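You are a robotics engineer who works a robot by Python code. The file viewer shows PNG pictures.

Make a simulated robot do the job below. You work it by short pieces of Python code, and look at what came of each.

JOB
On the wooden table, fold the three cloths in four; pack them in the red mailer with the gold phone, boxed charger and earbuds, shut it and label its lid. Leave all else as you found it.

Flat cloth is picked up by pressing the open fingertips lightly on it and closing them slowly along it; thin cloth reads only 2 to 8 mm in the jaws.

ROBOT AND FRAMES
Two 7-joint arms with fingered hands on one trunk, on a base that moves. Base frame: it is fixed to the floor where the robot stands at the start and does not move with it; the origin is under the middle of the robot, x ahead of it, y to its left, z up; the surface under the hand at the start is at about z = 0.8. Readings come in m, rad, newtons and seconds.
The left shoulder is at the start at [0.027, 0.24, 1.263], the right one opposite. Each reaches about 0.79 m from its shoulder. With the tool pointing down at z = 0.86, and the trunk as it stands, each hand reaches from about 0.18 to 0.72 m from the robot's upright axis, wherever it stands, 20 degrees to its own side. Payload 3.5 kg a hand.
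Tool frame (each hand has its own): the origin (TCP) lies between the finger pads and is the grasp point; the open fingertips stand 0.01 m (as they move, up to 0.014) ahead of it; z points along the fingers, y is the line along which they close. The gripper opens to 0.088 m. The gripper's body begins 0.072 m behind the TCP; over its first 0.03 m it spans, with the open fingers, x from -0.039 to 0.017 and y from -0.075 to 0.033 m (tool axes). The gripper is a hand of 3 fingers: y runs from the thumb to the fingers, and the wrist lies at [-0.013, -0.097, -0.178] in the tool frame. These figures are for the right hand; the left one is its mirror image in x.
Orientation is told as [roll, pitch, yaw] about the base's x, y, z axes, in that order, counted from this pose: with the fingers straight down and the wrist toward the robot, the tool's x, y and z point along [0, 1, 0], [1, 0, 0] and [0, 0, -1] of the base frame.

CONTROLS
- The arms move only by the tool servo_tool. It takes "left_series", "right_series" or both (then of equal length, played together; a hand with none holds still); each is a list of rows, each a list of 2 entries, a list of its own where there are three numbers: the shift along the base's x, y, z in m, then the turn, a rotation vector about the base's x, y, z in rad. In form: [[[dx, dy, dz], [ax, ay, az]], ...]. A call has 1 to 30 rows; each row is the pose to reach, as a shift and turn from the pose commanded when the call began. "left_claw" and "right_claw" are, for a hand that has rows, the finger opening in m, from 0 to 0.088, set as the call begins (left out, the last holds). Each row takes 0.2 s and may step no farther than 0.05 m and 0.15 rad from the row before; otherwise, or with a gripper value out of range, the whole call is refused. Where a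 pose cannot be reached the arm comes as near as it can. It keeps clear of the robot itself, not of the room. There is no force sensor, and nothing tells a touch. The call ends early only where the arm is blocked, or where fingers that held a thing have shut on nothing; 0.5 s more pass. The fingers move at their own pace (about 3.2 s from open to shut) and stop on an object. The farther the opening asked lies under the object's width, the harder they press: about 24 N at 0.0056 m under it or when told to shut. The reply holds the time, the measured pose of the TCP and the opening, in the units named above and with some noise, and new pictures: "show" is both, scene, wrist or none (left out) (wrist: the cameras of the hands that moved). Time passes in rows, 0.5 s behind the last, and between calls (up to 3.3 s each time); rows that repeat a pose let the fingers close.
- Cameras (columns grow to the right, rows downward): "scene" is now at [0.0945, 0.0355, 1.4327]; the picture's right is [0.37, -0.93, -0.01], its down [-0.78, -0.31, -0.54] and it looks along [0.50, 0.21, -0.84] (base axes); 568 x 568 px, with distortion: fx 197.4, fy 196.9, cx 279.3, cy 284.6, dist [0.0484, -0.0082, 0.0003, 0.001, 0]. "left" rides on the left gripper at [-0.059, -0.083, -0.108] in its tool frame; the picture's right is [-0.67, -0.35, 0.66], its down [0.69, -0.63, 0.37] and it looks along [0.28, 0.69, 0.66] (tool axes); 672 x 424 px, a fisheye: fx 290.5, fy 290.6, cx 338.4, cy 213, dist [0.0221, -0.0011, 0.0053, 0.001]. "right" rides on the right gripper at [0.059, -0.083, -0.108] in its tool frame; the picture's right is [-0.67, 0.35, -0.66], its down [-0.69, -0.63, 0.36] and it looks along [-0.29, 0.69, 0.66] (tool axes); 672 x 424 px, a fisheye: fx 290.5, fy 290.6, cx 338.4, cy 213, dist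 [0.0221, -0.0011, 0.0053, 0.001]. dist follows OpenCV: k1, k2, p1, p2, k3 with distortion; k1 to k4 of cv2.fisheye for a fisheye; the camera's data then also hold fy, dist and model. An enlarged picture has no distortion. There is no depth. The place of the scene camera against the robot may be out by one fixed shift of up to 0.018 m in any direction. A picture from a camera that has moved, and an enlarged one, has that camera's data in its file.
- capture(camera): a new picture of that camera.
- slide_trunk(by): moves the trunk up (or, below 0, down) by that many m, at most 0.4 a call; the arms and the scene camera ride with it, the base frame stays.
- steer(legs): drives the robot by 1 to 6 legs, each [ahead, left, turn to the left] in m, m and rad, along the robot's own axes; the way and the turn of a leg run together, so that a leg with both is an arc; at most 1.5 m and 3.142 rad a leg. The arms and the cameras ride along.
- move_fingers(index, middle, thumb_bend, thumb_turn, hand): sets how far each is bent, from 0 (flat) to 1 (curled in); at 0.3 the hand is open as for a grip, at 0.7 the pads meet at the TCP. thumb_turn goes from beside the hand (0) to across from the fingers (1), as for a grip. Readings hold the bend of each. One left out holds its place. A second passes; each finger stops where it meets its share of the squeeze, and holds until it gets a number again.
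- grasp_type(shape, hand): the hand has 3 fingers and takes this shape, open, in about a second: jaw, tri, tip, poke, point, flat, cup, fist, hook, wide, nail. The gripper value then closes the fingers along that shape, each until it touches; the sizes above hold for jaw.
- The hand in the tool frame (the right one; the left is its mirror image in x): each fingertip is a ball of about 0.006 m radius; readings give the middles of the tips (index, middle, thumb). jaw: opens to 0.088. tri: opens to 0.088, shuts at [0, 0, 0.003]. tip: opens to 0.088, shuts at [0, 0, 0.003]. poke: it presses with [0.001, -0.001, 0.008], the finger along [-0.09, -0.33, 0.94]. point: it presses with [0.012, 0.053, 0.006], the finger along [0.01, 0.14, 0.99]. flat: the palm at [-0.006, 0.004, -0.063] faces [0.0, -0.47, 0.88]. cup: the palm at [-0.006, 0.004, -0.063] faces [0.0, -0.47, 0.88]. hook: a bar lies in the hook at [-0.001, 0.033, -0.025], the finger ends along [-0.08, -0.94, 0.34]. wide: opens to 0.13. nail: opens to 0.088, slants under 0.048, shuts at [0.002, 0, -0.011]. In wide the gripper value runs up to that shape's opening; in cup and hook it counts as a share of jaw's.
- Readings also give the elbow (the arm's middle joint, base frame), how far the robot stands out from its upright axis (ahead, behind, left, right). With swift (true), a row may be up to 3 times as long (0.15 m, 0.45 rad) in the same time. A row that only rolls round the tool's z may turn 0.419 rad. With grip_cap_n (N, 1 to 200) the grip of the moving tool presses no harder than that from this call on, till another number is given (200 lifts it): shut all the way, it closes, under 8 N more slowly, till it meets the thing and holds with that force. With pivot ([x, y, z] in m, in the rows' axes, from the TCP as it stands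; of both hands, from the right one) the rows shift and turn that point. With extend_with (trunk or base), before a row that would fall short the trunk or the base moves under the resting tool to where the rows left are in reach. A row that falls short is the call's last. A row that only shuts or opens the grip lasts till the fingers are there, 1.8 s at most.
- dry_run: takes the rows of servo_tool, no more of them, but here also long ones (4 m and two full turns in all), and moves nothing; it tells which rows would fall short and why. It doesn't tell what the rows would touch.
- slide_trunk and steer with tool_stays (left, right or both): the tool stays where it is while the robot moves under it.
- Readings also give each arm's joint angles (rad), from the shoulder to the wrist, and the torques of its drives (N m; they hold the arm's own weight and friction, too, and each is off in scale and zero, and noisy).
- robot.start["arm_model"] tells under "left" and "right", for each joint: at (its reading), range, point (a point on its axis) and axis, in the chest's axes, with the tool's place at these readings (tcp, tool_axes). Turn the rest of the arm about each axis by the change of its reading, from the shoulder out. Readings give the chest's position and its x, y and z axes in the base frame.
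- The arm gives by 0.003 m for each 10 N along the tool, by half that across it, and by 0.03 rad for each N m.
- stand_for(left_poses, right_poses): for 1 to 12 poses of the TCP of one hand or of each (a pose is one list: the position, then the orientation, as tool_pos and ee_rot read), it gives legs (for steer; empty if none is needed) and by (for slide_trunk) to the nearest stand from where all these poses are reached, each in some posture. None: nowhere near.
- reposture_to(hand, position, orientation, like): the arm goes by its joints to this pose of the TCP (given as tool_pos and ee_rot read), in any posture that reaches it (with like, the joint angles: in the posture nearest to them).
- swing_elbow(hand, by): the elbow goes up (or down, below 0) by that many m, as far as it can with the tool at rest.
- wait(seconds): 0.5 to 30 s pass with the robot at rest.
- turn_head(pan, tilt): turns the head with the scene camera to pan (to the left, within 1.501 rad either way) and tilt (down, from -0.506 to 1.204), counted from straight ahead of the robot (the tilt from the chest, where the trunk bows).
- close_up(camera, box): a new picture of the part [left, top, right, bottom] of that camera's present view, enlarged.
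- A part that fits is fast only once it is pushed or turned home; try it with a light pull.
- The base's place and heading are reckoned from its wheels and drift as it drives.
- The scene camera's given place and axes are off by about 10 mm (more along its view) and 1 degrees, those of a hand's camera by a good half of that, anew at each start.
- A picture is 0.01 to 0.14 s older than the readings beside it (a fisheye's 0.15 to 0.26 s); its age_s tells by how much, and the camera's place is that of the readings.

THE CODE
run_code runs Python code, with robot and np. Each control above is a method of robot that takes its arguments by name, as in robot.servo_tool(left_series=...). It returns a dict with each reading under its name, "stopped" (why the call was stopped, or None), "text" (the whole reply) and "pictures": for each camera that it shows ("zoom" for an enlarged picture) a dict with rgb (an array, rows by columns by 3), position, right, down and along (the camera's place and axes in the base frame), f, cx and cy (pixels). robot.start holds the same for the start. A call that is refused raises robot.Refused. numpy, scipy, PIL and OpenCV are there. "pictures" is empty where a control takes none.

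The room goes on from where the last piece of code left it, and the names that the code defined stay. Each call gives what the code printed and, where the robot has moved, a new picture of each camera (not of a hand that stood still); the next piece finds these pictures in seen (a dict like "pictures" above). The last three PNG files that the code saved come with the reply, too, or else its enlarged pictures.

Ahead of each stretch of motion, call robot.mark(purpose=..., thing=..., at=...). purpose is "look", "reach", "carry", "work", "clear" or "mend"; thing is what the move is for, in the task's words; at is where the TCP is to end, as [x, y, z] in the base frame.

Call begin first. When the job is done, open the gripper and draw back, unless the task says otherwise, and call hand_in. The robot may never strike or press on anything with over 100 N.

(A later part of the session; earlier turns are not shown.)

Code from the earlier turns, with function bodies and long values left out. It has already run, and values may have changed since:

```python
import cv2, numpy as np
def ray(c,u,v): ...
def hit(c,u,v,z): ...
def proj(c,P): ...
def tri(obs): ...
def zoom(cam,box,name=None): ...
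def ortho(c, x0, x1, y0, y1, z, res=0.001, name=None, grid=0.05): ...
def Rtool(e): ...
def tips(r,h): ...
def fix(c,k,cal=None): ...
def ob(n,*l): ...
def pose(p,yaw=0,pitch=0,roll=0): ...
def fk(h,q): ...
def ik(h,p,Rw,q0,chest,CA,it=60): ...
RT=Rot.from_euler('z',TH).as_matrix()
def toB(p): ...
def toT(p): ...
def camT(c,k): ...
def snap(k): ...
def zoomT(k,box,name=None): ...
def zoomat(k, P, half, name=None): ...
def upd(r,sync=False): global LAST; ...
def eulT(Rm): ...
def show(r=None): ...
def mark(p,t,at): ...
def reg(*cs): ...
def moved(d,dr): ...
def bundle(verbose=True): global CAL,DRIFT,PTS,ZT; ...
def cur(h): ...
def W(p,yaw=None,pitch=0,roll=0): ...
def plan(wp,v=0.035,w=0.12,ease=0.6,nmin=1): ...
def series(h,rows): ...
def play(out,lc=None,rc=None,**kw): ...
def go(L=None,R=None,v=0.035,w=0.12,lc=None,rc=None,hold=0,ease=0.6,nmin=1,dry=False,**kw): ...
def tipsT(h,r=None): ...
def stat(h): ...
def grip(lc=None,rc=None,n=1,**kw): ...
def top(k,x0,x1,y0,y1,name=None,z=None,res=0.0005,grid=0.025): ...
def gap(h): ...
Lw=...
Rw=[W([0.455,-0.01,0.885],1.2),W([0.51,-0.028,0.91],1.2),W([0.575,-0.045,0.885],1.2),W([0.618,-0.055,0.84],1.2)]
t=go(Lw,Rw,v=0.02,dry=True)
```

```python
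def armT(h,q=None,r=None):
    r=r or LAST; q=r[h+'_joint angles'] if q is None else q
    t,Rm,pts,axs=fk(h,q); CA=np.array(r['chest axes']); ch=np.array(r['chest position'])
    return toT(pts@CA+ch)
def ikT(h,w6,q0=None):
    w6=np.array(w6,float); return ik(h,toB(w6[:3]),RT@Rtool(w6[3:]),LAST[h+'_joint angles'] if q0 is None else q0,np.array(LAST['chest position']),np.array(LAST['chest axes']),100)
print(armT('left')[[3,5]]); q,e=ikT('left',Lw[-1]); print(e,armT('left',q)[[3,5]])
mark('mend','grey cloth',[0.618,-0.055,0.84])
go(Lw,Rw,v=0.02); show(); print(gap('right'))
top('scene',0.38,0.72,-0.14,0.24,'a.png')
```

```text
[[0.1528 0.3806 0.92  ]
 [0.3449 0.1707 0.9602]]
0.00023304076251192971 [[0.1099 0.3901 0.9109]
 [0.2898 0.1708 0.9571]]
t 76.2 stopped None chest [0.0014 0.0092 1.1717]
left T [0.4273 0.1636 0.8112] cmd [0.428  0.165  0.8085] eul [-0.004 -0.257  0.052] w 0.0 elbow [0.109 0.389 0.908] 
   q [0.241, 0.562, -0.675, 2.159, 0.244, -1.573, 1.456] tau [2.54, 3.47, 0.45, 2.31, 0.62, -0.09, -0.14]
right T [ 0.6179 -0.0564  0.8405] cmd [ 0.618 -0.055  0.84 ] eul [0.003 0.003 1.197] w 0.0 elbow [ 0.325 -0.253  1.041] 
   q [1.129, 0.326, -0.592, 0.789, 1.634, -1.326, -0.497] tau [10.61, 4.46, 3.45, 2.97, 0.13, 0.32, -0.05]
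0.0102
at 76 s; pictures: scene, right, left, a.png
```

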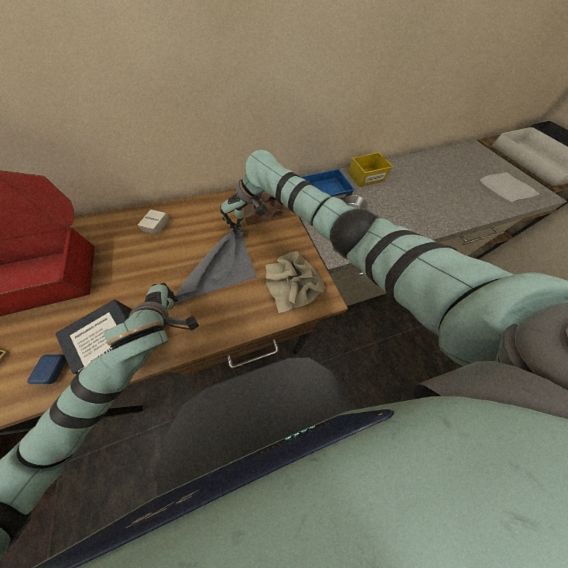

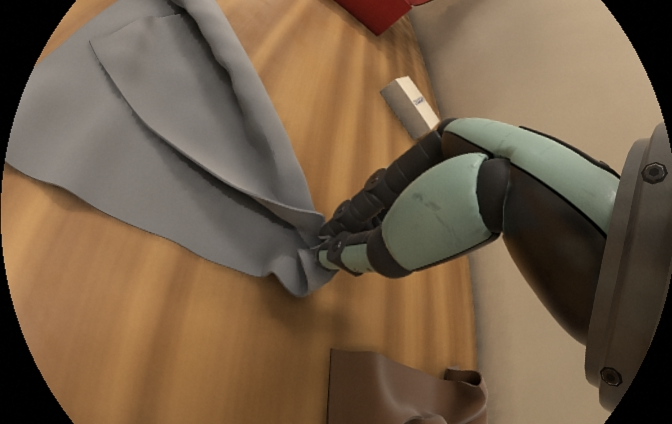

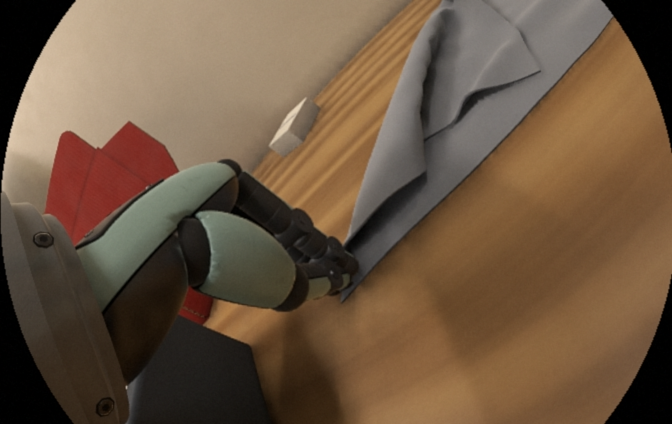

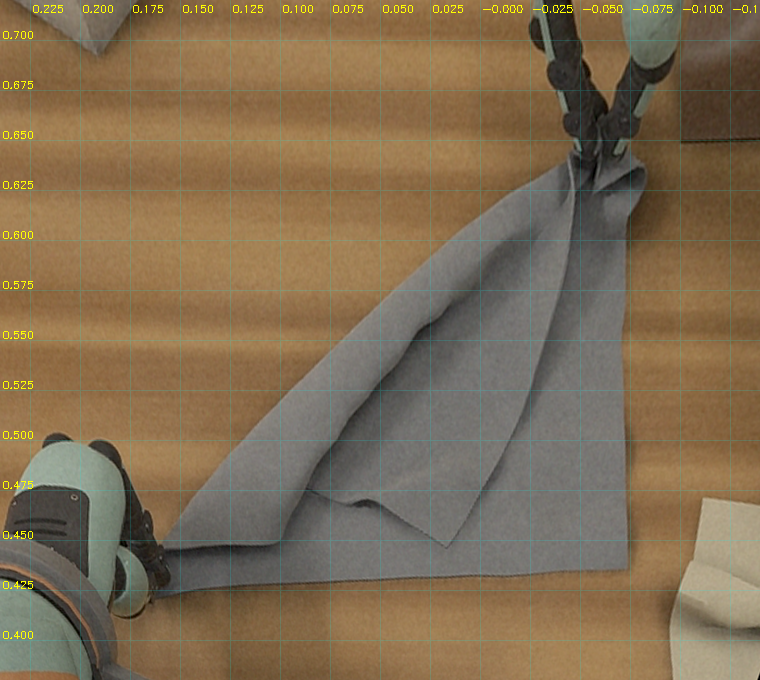

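```python
mark('mend','grey cloth',[0.475,0.027,0.81])
Lw=[W([0.43,0.16,0.835],0.05,pitch=-0.2),W([0.465,0.07,0.855],0.15,pitch=-0.05),W([0.473,0.028,0.835],0.25,pitch=0.008)]
t=go(Lw,v=0.025,dry=True)
go([W([0.429,0.164,0.825],0.05,pitch=-0.22)],v=0.02)
go(Lw[1:],v=0.025,lc=0.034); stat('left')
top('left',0.40,0.56,-0.05,0.11,'a.png',res=0.00025); top('right',0.40,0.56,-0.05,0.11,'b.png',res=0.00025)
```

```text
8 rows: every row is in reach
left fingertips at the last pose, as now bent (base frame): [[0.545, -0.249, 0.833], [0.539, -0.237, 0.833], [0.541, -0.243, 0.834]]
z cmd 0.8350 meas 0.8360 w 0.032 tips [[-0.0054, 0.0216, 0.0037], [0.0092, 0.0227, 0.0033], [0.0001, -0.0248, 0.0024]] tau [8.88, -1.07, 1.76, 4.85, -0.23, -0.05, -0.12] eul [0.003 0.004 0.246]
at 79 s; pictures: scene, left, a.png, b.png
```

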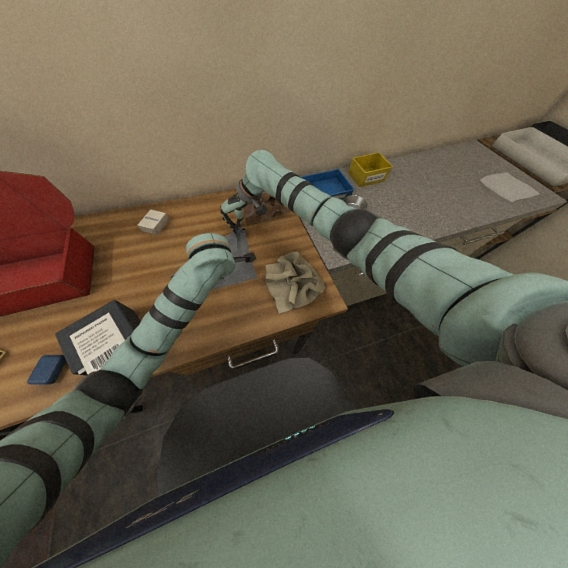

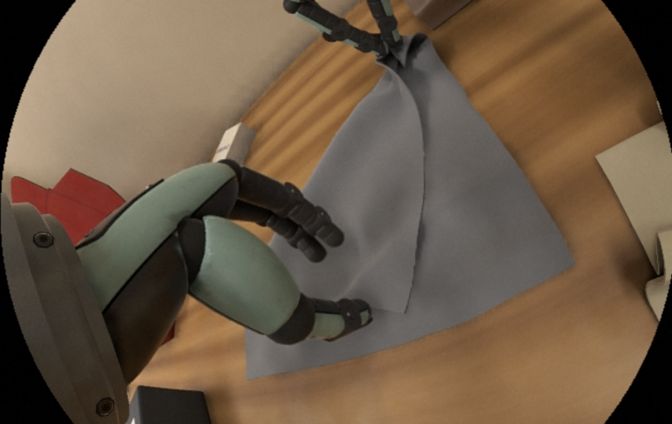

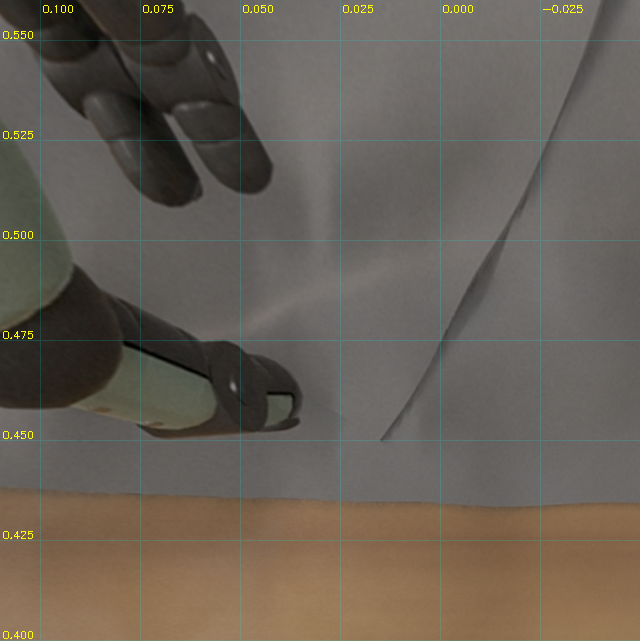

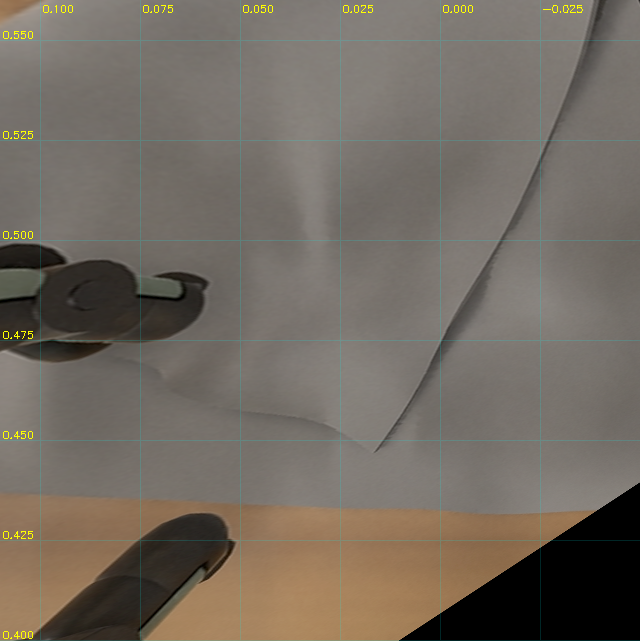

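```python
top('left',0.38,0.70,-0.12,0.22,'a.png'); top('right',0.38,0.70,-0.12,0.22,'b.png'); z=zoom('right',[0,0,330,260],'c.png')
```

```text
at 79 s; pictures: a.png, b.png, c.png
```

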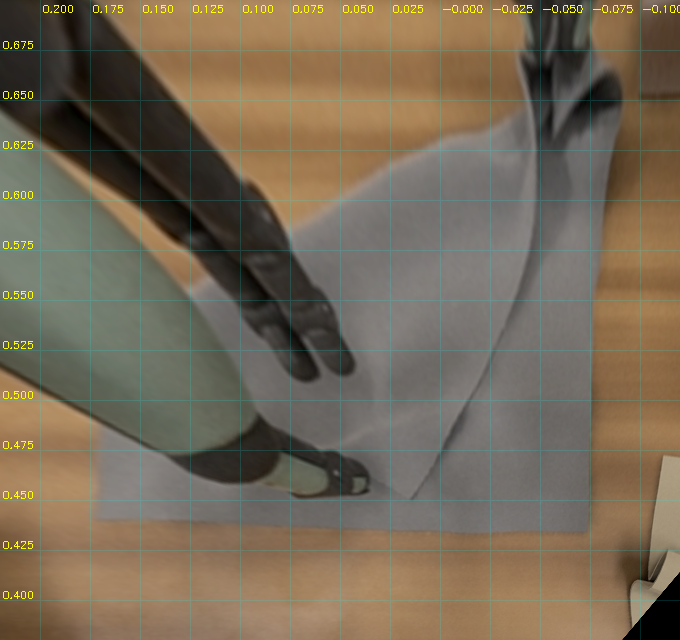

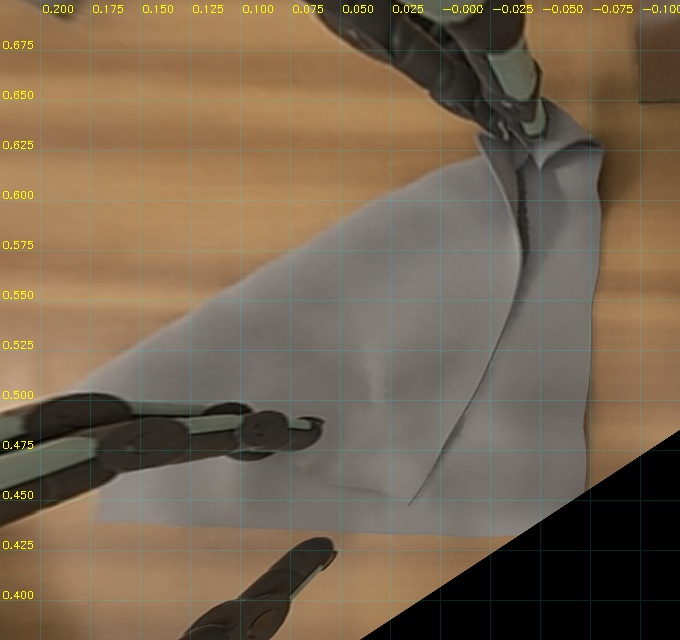

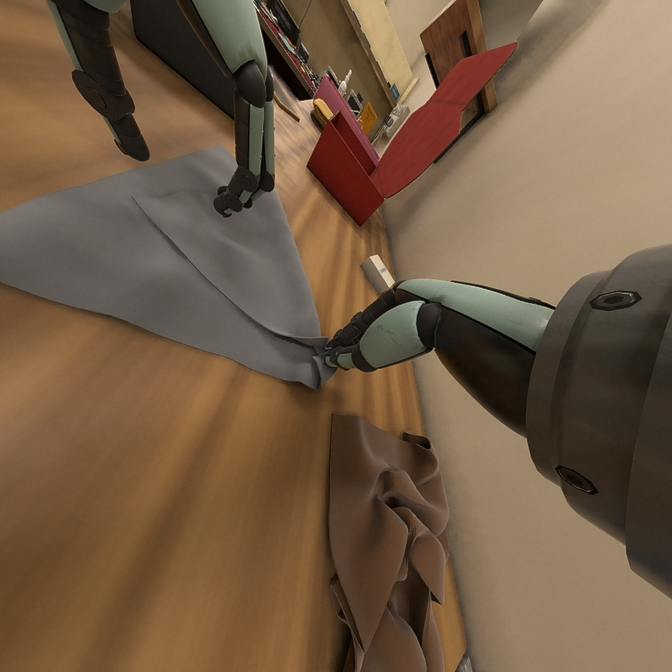

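```python
mark('mend','grey cloth',[0.455,-0.0545,0.8075])
grip(rc=0.035)
Lw=[W([0.47,0.06,0.85],0.0),W([0.463,0.13,0.85],-0.5),W([0.462,0.1515,0.83],-0.75,pitch=0.006)]
Rw=[W([0.60,-0.056,0.875],1.15),W([0.50,-0.056,0.865],0.85),W([0.455,-0.0545,0.83],0.75,pitch=0.014)]
go(Lw,Rw,v=0.03,lc=0.035); show()
top('left',0.40,0.56,0.06,0.22,'a.png',res=0.0003); top('right',0.40,0.56,-0.12,0.04,'b.png',res=0.0003); top('scene',0.38,0.70,-0.12,0.22,'c.png')
print(tipsT('left'),tipsT('right'))
```

```text
t 84.2 stopped None chest [0.0015 0.0094 1.1717]
left T [0.4618 0.1504 0.831 ] cmd [0.462  0.1515 0.83  ] eul [-0.003 -0.002 -0.745] w 0.0342 elbow [0.2   0.434 0.985] 
   q [0.583, 0.799, -0.654, 1.932, 1.178, -1.274, 0.524] tau [8.93, 5.12, 4.24, 3.21, 0.05, 0.19, -0.08]
right T [ 0.4545 -0.0558  0.83  ] cmd [ 0.455  -0.0545  0.83  ] eul [0.002 0.012 0.748] w 0.0344 elbow [ 0.224 -0.358  0.959] 
   q [0.661, 0.578, -0.73, 1.892, 1.065, -1.431, 0.681] tau [6.82, 3.12, 4.5, 2.71, -0.03, 0.31, -0.11]
[[0.4755 0.1309 0.8276]
 [0.4852 0.141  0.8278]
 [0.4437 0.1673 0.8286]] [[ 0.4687 -0.0362  0.8268]
 [ 0.4782 -0.0456  0.8259]
 [ 0.4362 -0.072   0.8276]]
at 84 s; pictures: scene, right, left, a.png, b.png, c.png
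```

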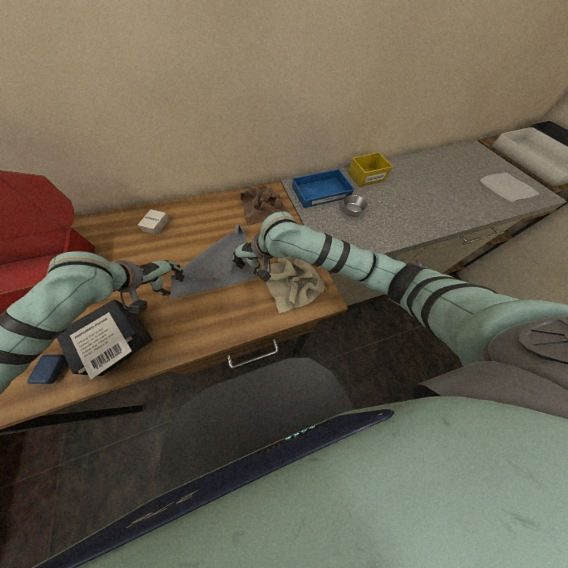

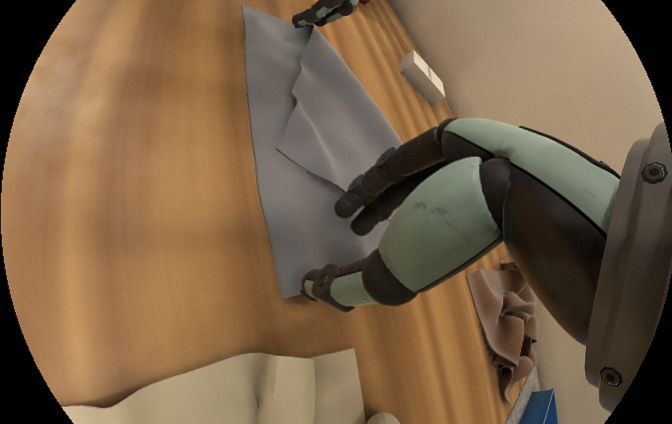

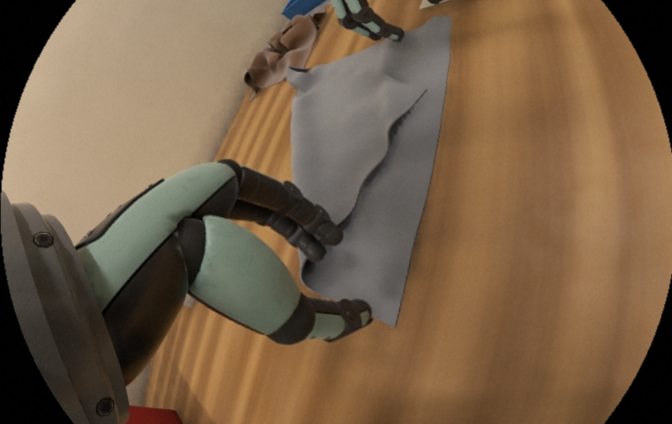

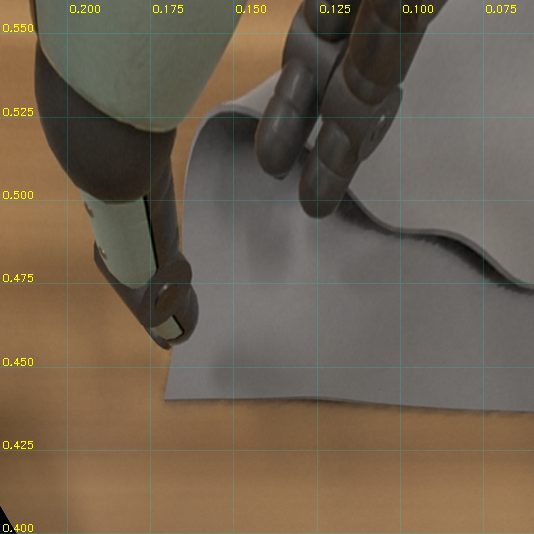

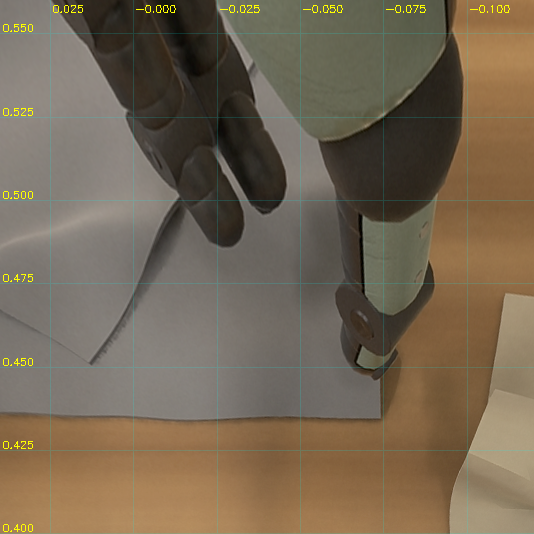

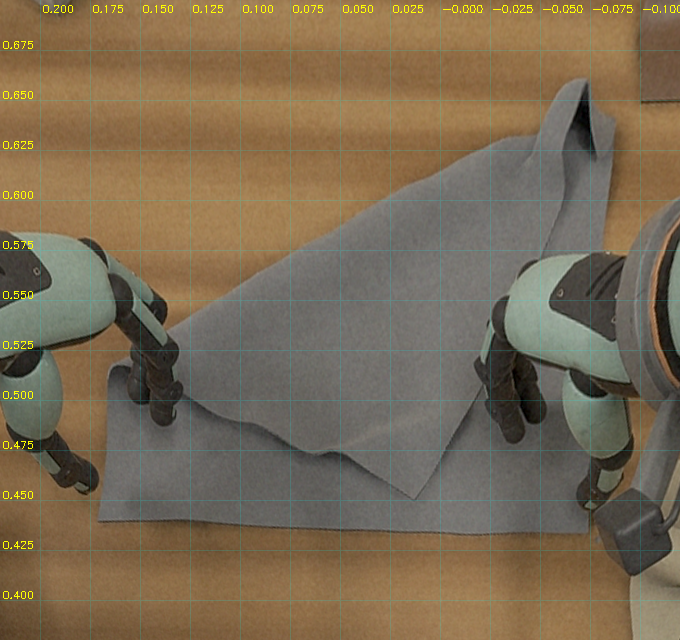

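```python
go([W([0.4638,0.1502,0.8075],-0.75,pitch=0.006)],[W([0.4583,-0.0505,0.8075],0.75,pitch=0.014)],v=0.01); stat('left'); stat('right')
grip(lc=0.0,rc=0.0,n=2,grip_cap_n=12); print(gap('left'),gap('right'))
z=zoom('left',[290,200,410,340],'a.png'); z=zoom('right',[270,190,390,320],'b.png')
```

```text
z cmd 0.8075 meas 0.8110 w 0.0346 tips [[-0.0051, 0.0233, 0.0035], [0.0089, 0.0236, 0.0032], [0.0009, -0.0239, 0.0031]] tau [6.8, 5.73, 2.09, 1.77, 0.21, -0.3, -0.1] eul [-0.004 -0.002 -0.756]
z cmd 0.8075 meas 0.8111 w 0.0348 tips [[0.0055, 0.0223, 0.0027], [-0.009, 0.0227, 0.0026], [0.0006, -0.0244, 0.0027]] tau [5.47, 2.53, 2.16, 1.19, 0.14, -0.1, -0.1] eul [0.003 0.012 0.748]
-0.0002 0.0114
at 88 s; pictures: scene, right, left, a.png, b.png
```

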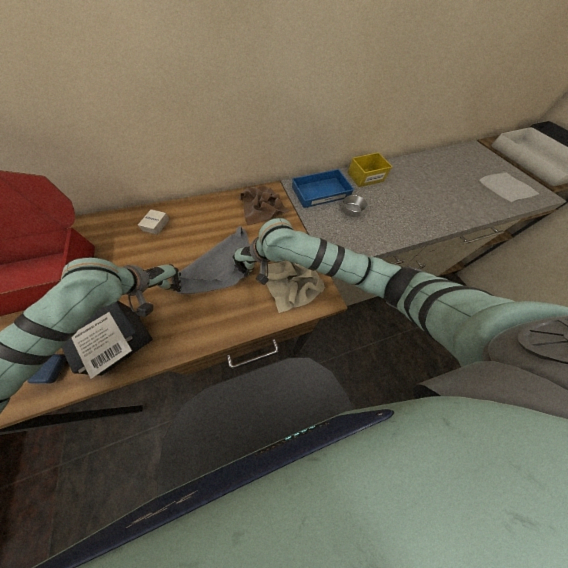

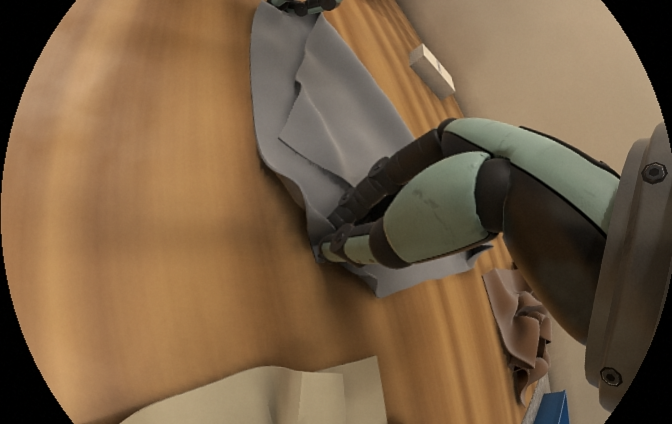

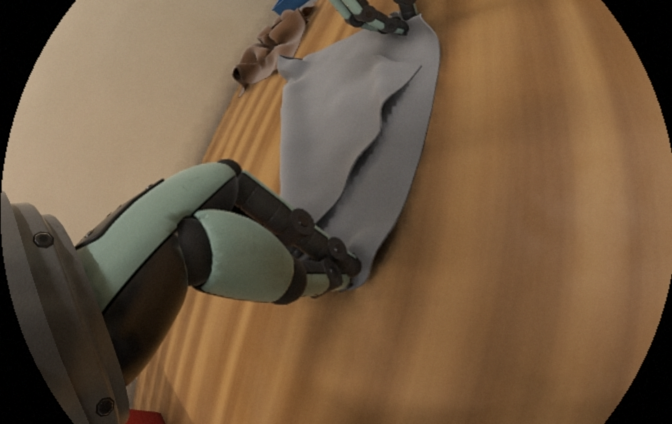

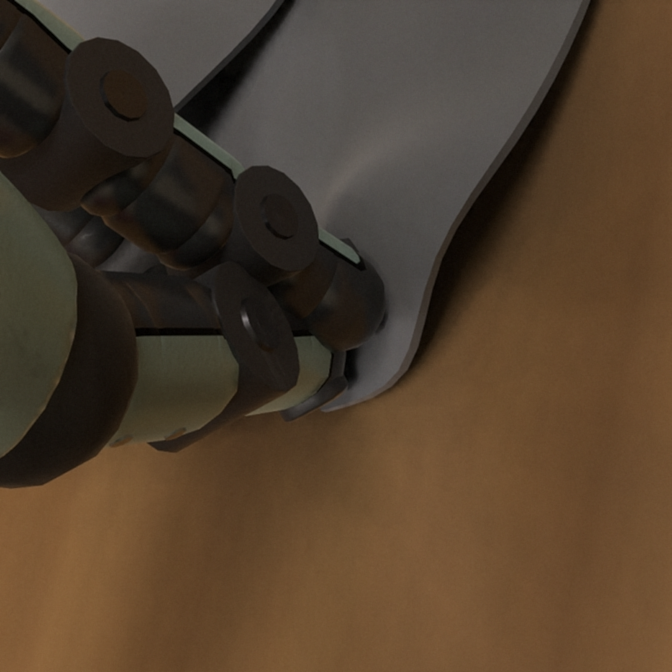

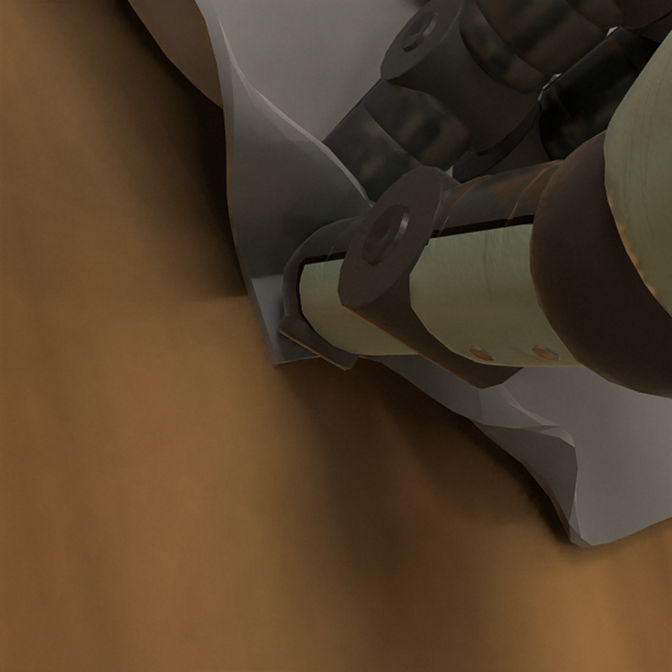

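```python
mark('mend','grey cloth',[0.464,0.15,0.83])
go([W([0.449,0.164,0.8085],-0.75,pitch=0.006),W([0.448,0.165,0.82],-0.75,pitch=0.01)],v=0.01)
go([W([0.463,0.151,0.828],-0.75,pitch=0.022)],v=0.005,lc=0.037,nmin=4); stat('left')
top('left',0.40,0.56,0.06,0.22,'a.png',res=0.0003); print(tipsT('left'))
```

```text
z cmd 0.8280 meas 0.8290 w 0.0358 tips [[-0.0056, 0.0251, 0.0037], [0.0101, 0.0254, 0.0033], [0.0001, -0.0248, 0.0037]] tau [8.85, 5.2, 4.35, 3.48, -0.02, 0.2, -0.06] eul [-0.002  0.021 -0.754]
[[0.4761 0.1286 0.8248]
 [0.487  0.1399 0.8251]
 [0.4436 0.1669 0.8258]]
at 91 s; pictures: scene, left, a.png
```

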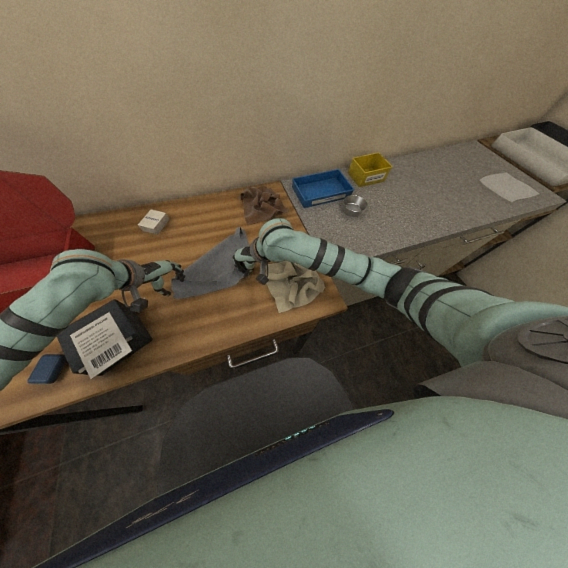

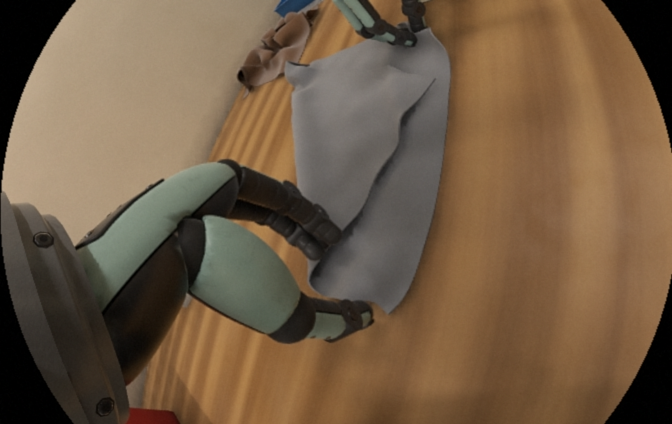

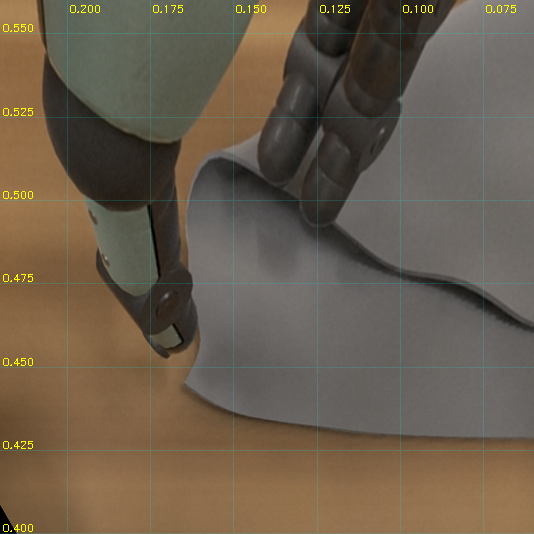

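```python
go([W([0.4525,0.134,0.824],-1.15,pitch=0.022),W([0.4525,0.134,0.8075],-1.15,pitch=0.022)],v=0.01); stat('left')
z=zoom('left',[290,200,410,340],'a.png')
grip(lc=0.0,n=2,grip_cap_n=12); print(gap('left'),gap('right'))
z=zoom('left',[290,200,410,340],'b.png')
```

```text
z cmd 0.8075 meas 0.8112 w 0.0358 tips [[-0.0053, 0.0235, 0.0028], [0.0101, 0.0254, 0.0033], [0.0001, -0.0248, 0.0037]] tau [6.6, 5.55, 2.4, 0.99, -0.22, -0.52, -0.15] eul [ 0.     0.016 -1.149]
0.003 0.0114
at 95 s; pictures: scene, left, a.png, b.png
```

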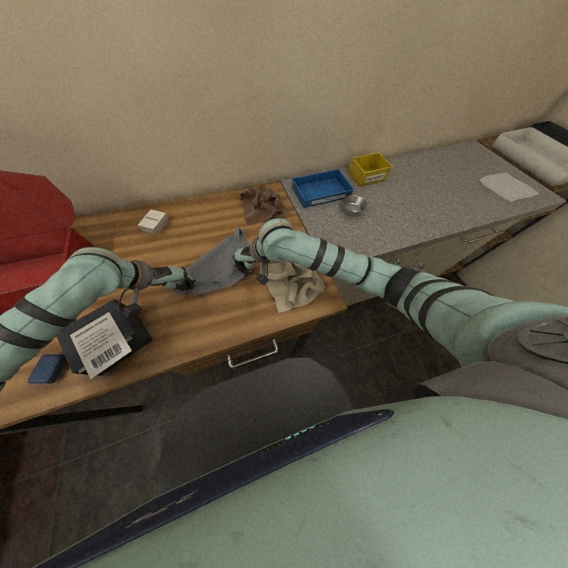

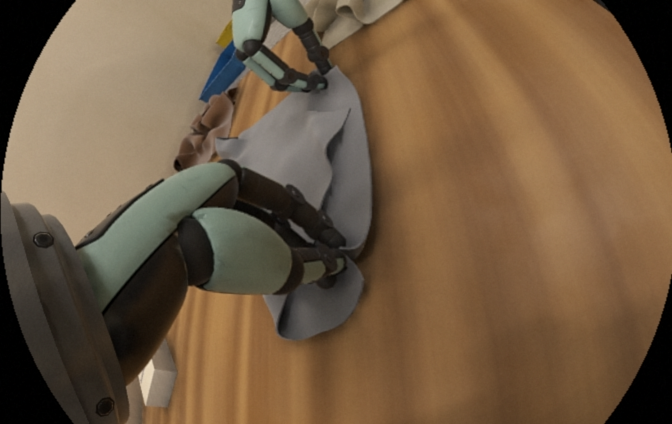

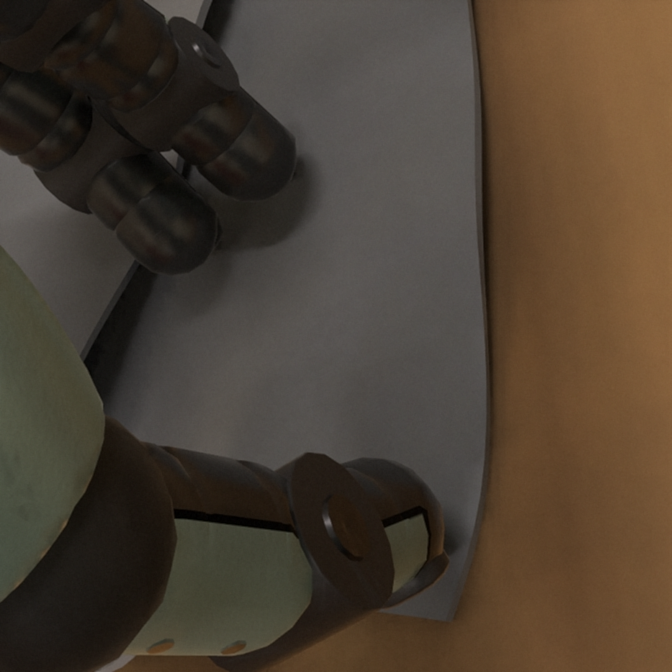

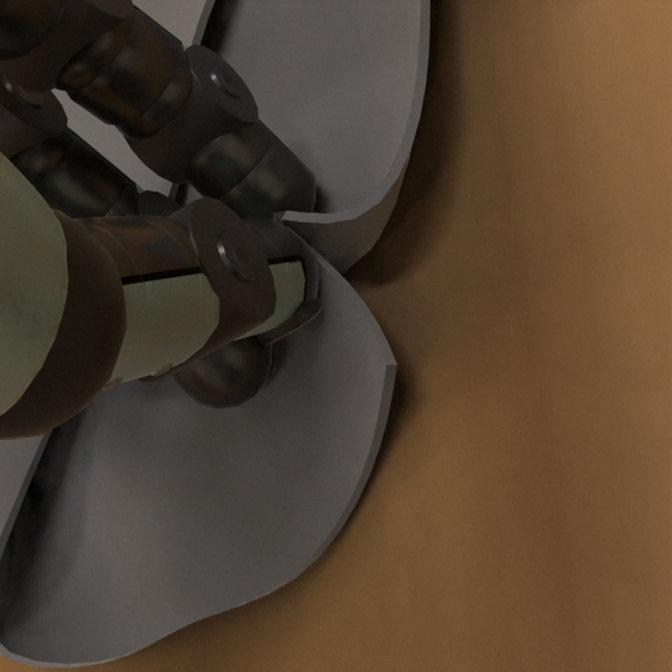

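```python
mark('work','grey cloth',[0.58,0.134,1.06])
go([W([0.455,0.134,0.85],-1.15)],[W([0.46,-0.0505,0.845],0.75)],v=0.015); print(gap('left'),gap('right'))
z=zoom('left',[290,200,410,340],'a.png')
```

```text
0.0011 0.0101
at 97 s; pictures: scene, right, left, a.png
```

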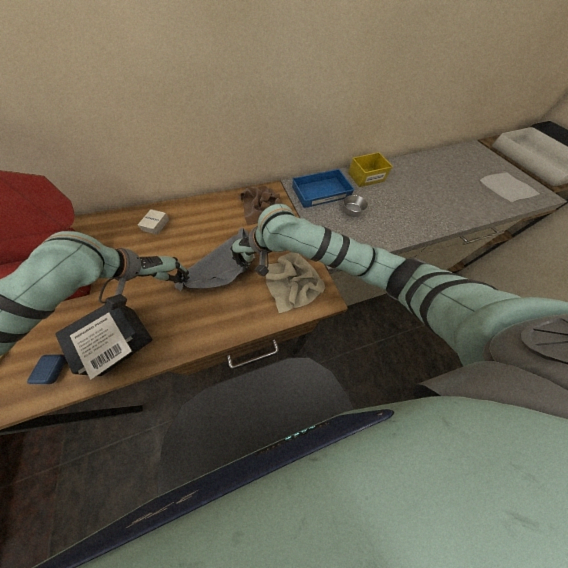

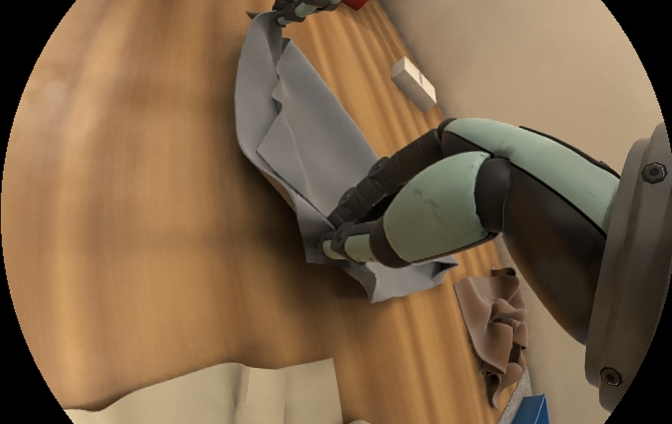

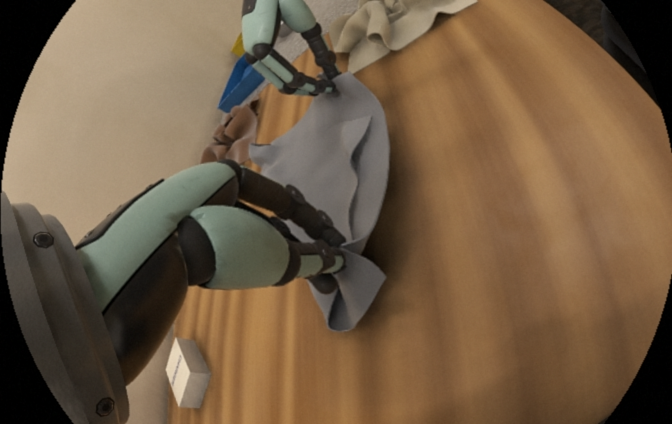

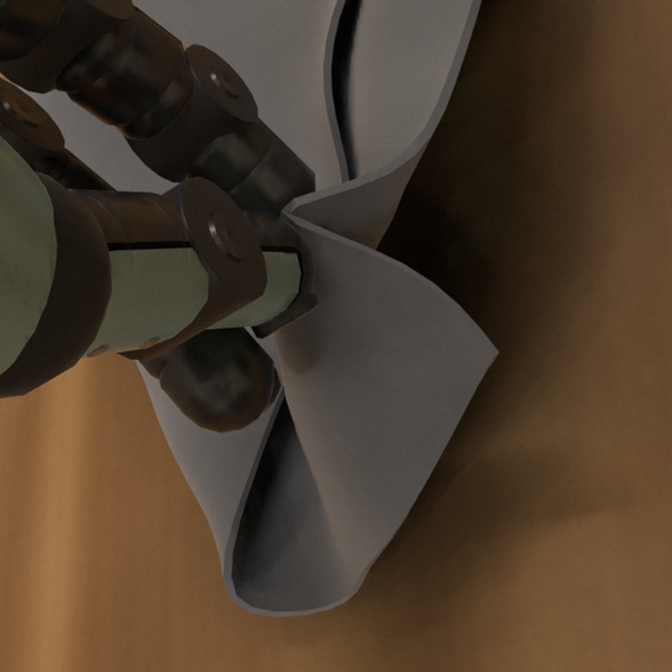

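```python
Lw=[W([0.48,0.138,0.96],-1.15),W([0.54,0.14,1.05],-1.1),W([0.59,0.14,1.065],-1.05)]
Rw=[W([0.48,-0.052,0.945],0.75),W([0.54,-0.052,1.035],0.75),W([0.59,-0.052,1.05],0.75)]
t=go(Lw,Rw,v=0.03,dry=True)
if 'every row' in t:
    go(Lw,Rw,v=0.03,hold=1); show(); print(gap('left'),gap('right'))
    z=zoomat('scene',[0.59,0.045,0.95],0.17,'a.png')
```

```text
11 rows: every row is in reach
left fingertips at the last pose, as now bent (base frame): [[0.655, -0.138, 1.063], [0.657, -0.115, 1.065], [0.653, -0.128, 1.066]]
right fingertips at the last pose, as now bent (base frame): [[0.671, -0.302, 1.047], [0.679, -0.313, 1.046], [0.666, -0.313, 1.048]]
t 99.7 stopped None chest [0.0028 0.0094 1.1716]
left T [0.5894 0.1391 1.0659] cmd [0.59  0.14  1.065] eul [-0.005 -0.002 -1.049] w 0.0 elbow [0.327 0.383 1.146] 
   q [1.323, 0.815, -0.689, 1.361, 1.997, -1.6, 0.155] tau [13.73, 6.26, 4.99, 1.49, 0.16, 0.21, -0.11]
right T [ 0.5895 -0.0537  1.0501] cmd [ 0.59  -0.052  1.05 ] eul [0.004 0.    0.752] w 0.0 elbow [ 0.339 -0.308  1.101] 
   q [1.262, 0.557, -0.557, 1.445, 1.587, -1.728, 0.634] tau [10.46, 4.37, 4.84, 1.87, -0.12, 0.31, -0.13]
0.0011 0.0101
at 100 s; pictures: scene, right, left, a.png
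```

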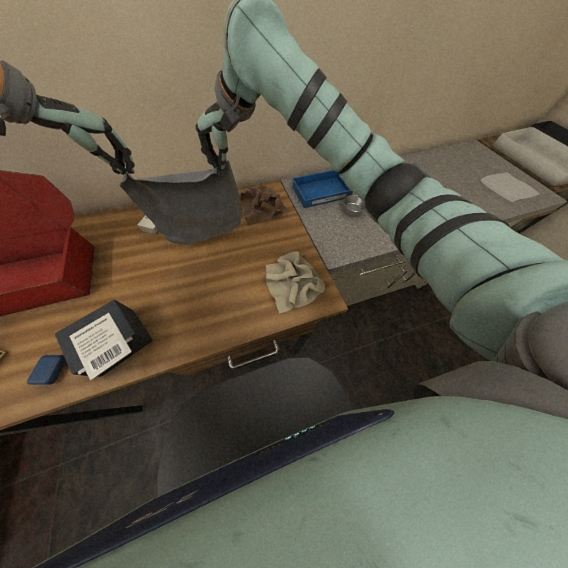

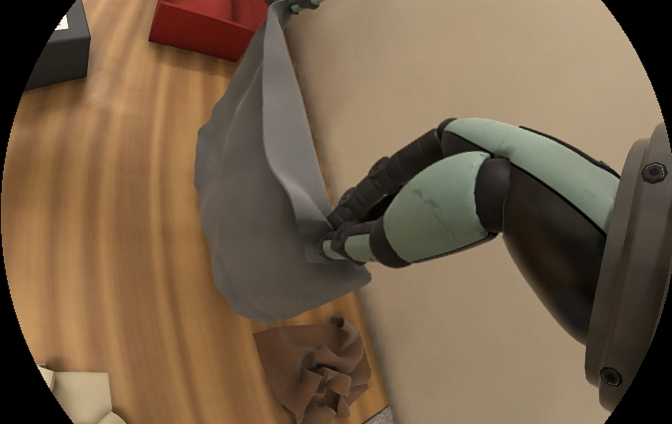

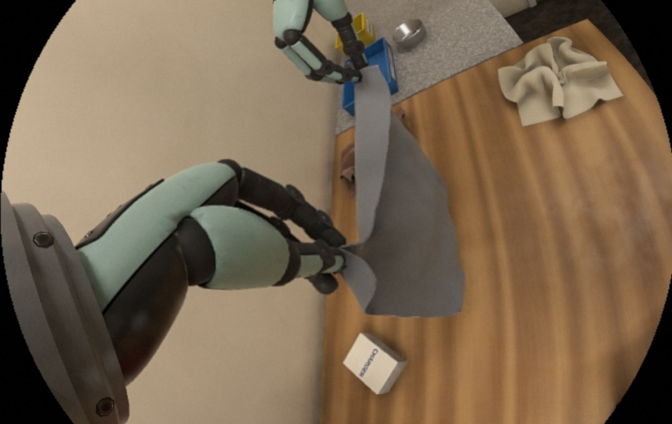

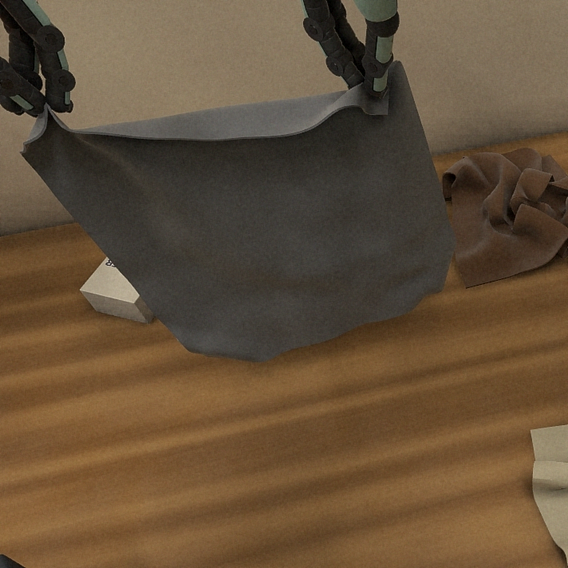

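```python
z=zoomat('scene',[0.59,0.045,0.93],0.17,'a.png'); zl=zoom('left',[330,90,500,340],'b.png'); zr=zoom('right',[170,100,400,340],'c.png')
```

```text
at 103 s; pictures: a.png, b.png, c.png
```

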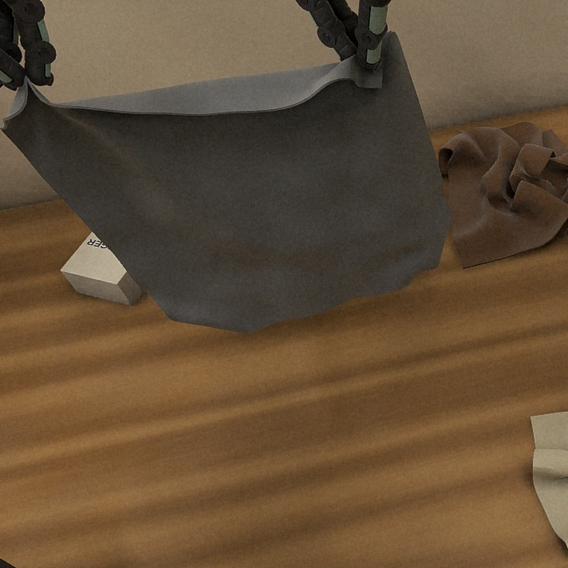

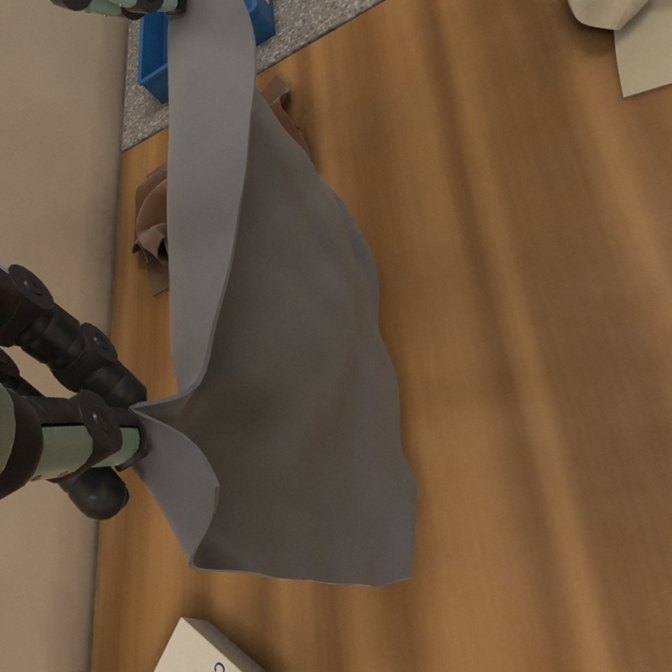

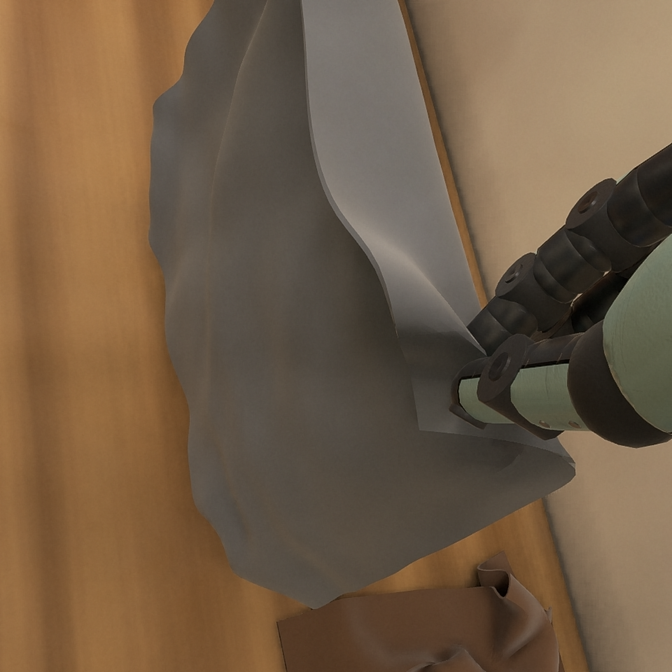

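```python
zl=camT(zl,'left'); zr=camT(zr,'right')
print(tri([(z,171,320),(zl,411,578)]),tri([(z,171,320),(zr,184,70)]),tri([(z,250,332),(zr,153,105)]),tri([(z,250,332),(zl,417,485)]))
print(tri([(z,439,266),(zr,231,568)]),tri([(z,451,215),(zr,313,608)]))
```

```text
(array([0.6044, 0.1388, 0.8609]), [0.0001454368667842654, 0.00014543686678424478]) (array([0.606 , 0.1444, 0.8735]), [0.012502000638583382, 0.012502000638583428]) (array([0.572 , 0.0931, 0.8929]), [0.02524292740754441, 0.025242927407544337]) (array([0.6064, 0.0904, 0.827 ]), [4.721207241709912e-05, 4.7212072416977974e-05])
(array([ 0.6118, -0.073 ,  0.8484]), [0.0018377730329597712, 0.0018377730329597719]) (array([ 0.6257, -0.0937,  0.8857]), [0.00013028499453523868, 0.00013028499453526283])
at 103 s; pictures: none, as the robot has not moved
```

```python
mark('work','grey cloth',[0.42,0.14,0.825])
path=[(0.63,1.035),(0.595,0.985),(0.535,0.93),(0.475,0.875),(0.435,0.838),(0.418,0.825)]
Lw=[W([x-0.012*i/5,0.14,z_+0.014*(1-i/5)],-1.05) for i,(x,z_) in enumerate(path)]; Rw=[W([x+0.006*i/5,-0.052,z_],0.75) for i,(x,z_) in enumerate(path)]
t=go(Lw,Rw,v=0.024,dry=True)
if 'every row' in t:
    go(Lw,Rw,v=0.024); show()
    top('scene',0.35,0.70,-0.13,0.23,'a.png'); zl=zoom('left',[270,190,420,350],'b.png'); zr=zoom('right',[270,190,420,330],'c.png')
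```

```text
18 rows: every row is in reach
left fingertips at the last pose, as now bent (base frame): [[0.472, -0.156, 0.823], [0.474, -0.133, 0.825], [0.47, -0.146, 0.826]]
right fingertips at the last pose, as now bent (base frame): [[0.506, -0.318, 0.822], [0.514, -0.329, 0.821], [0.501, -0.33, 0.823]]
t 107.0 stopped None chest [0.0008 0.0095 1.1725]
left T [0.405  0.1394 0.8263] cmd [0.406 0.14  0.825] eul [-0.005 -0.003 -1.049] w 0.0 elbow [0.189 0.457 1.001] 
   q [0.562, 0.902, -0.744, 2.04, 1.323, -1.169, 0.25] tau [8.43, 5.83, 4.21, 2.75, 0.19, 0.13, -0.12]
right T [ 0.4235 -0.0534  0.8249] cmd [ 0.424 -0.052  0.825] eul [0.002 0.    0.75 ] w 0.0 elbow [ 0.202 -0.362  0.946] 
   q [0.578, 0.579, -0.737, 1.995, 0.998, -1.454, 0.723] tau [6.91, 2.36, 4.28, 2.89, -0.04, 0.18, -0.17]
at 107 s; pictures: scene, right, left, a.png, b.png, c.png
```

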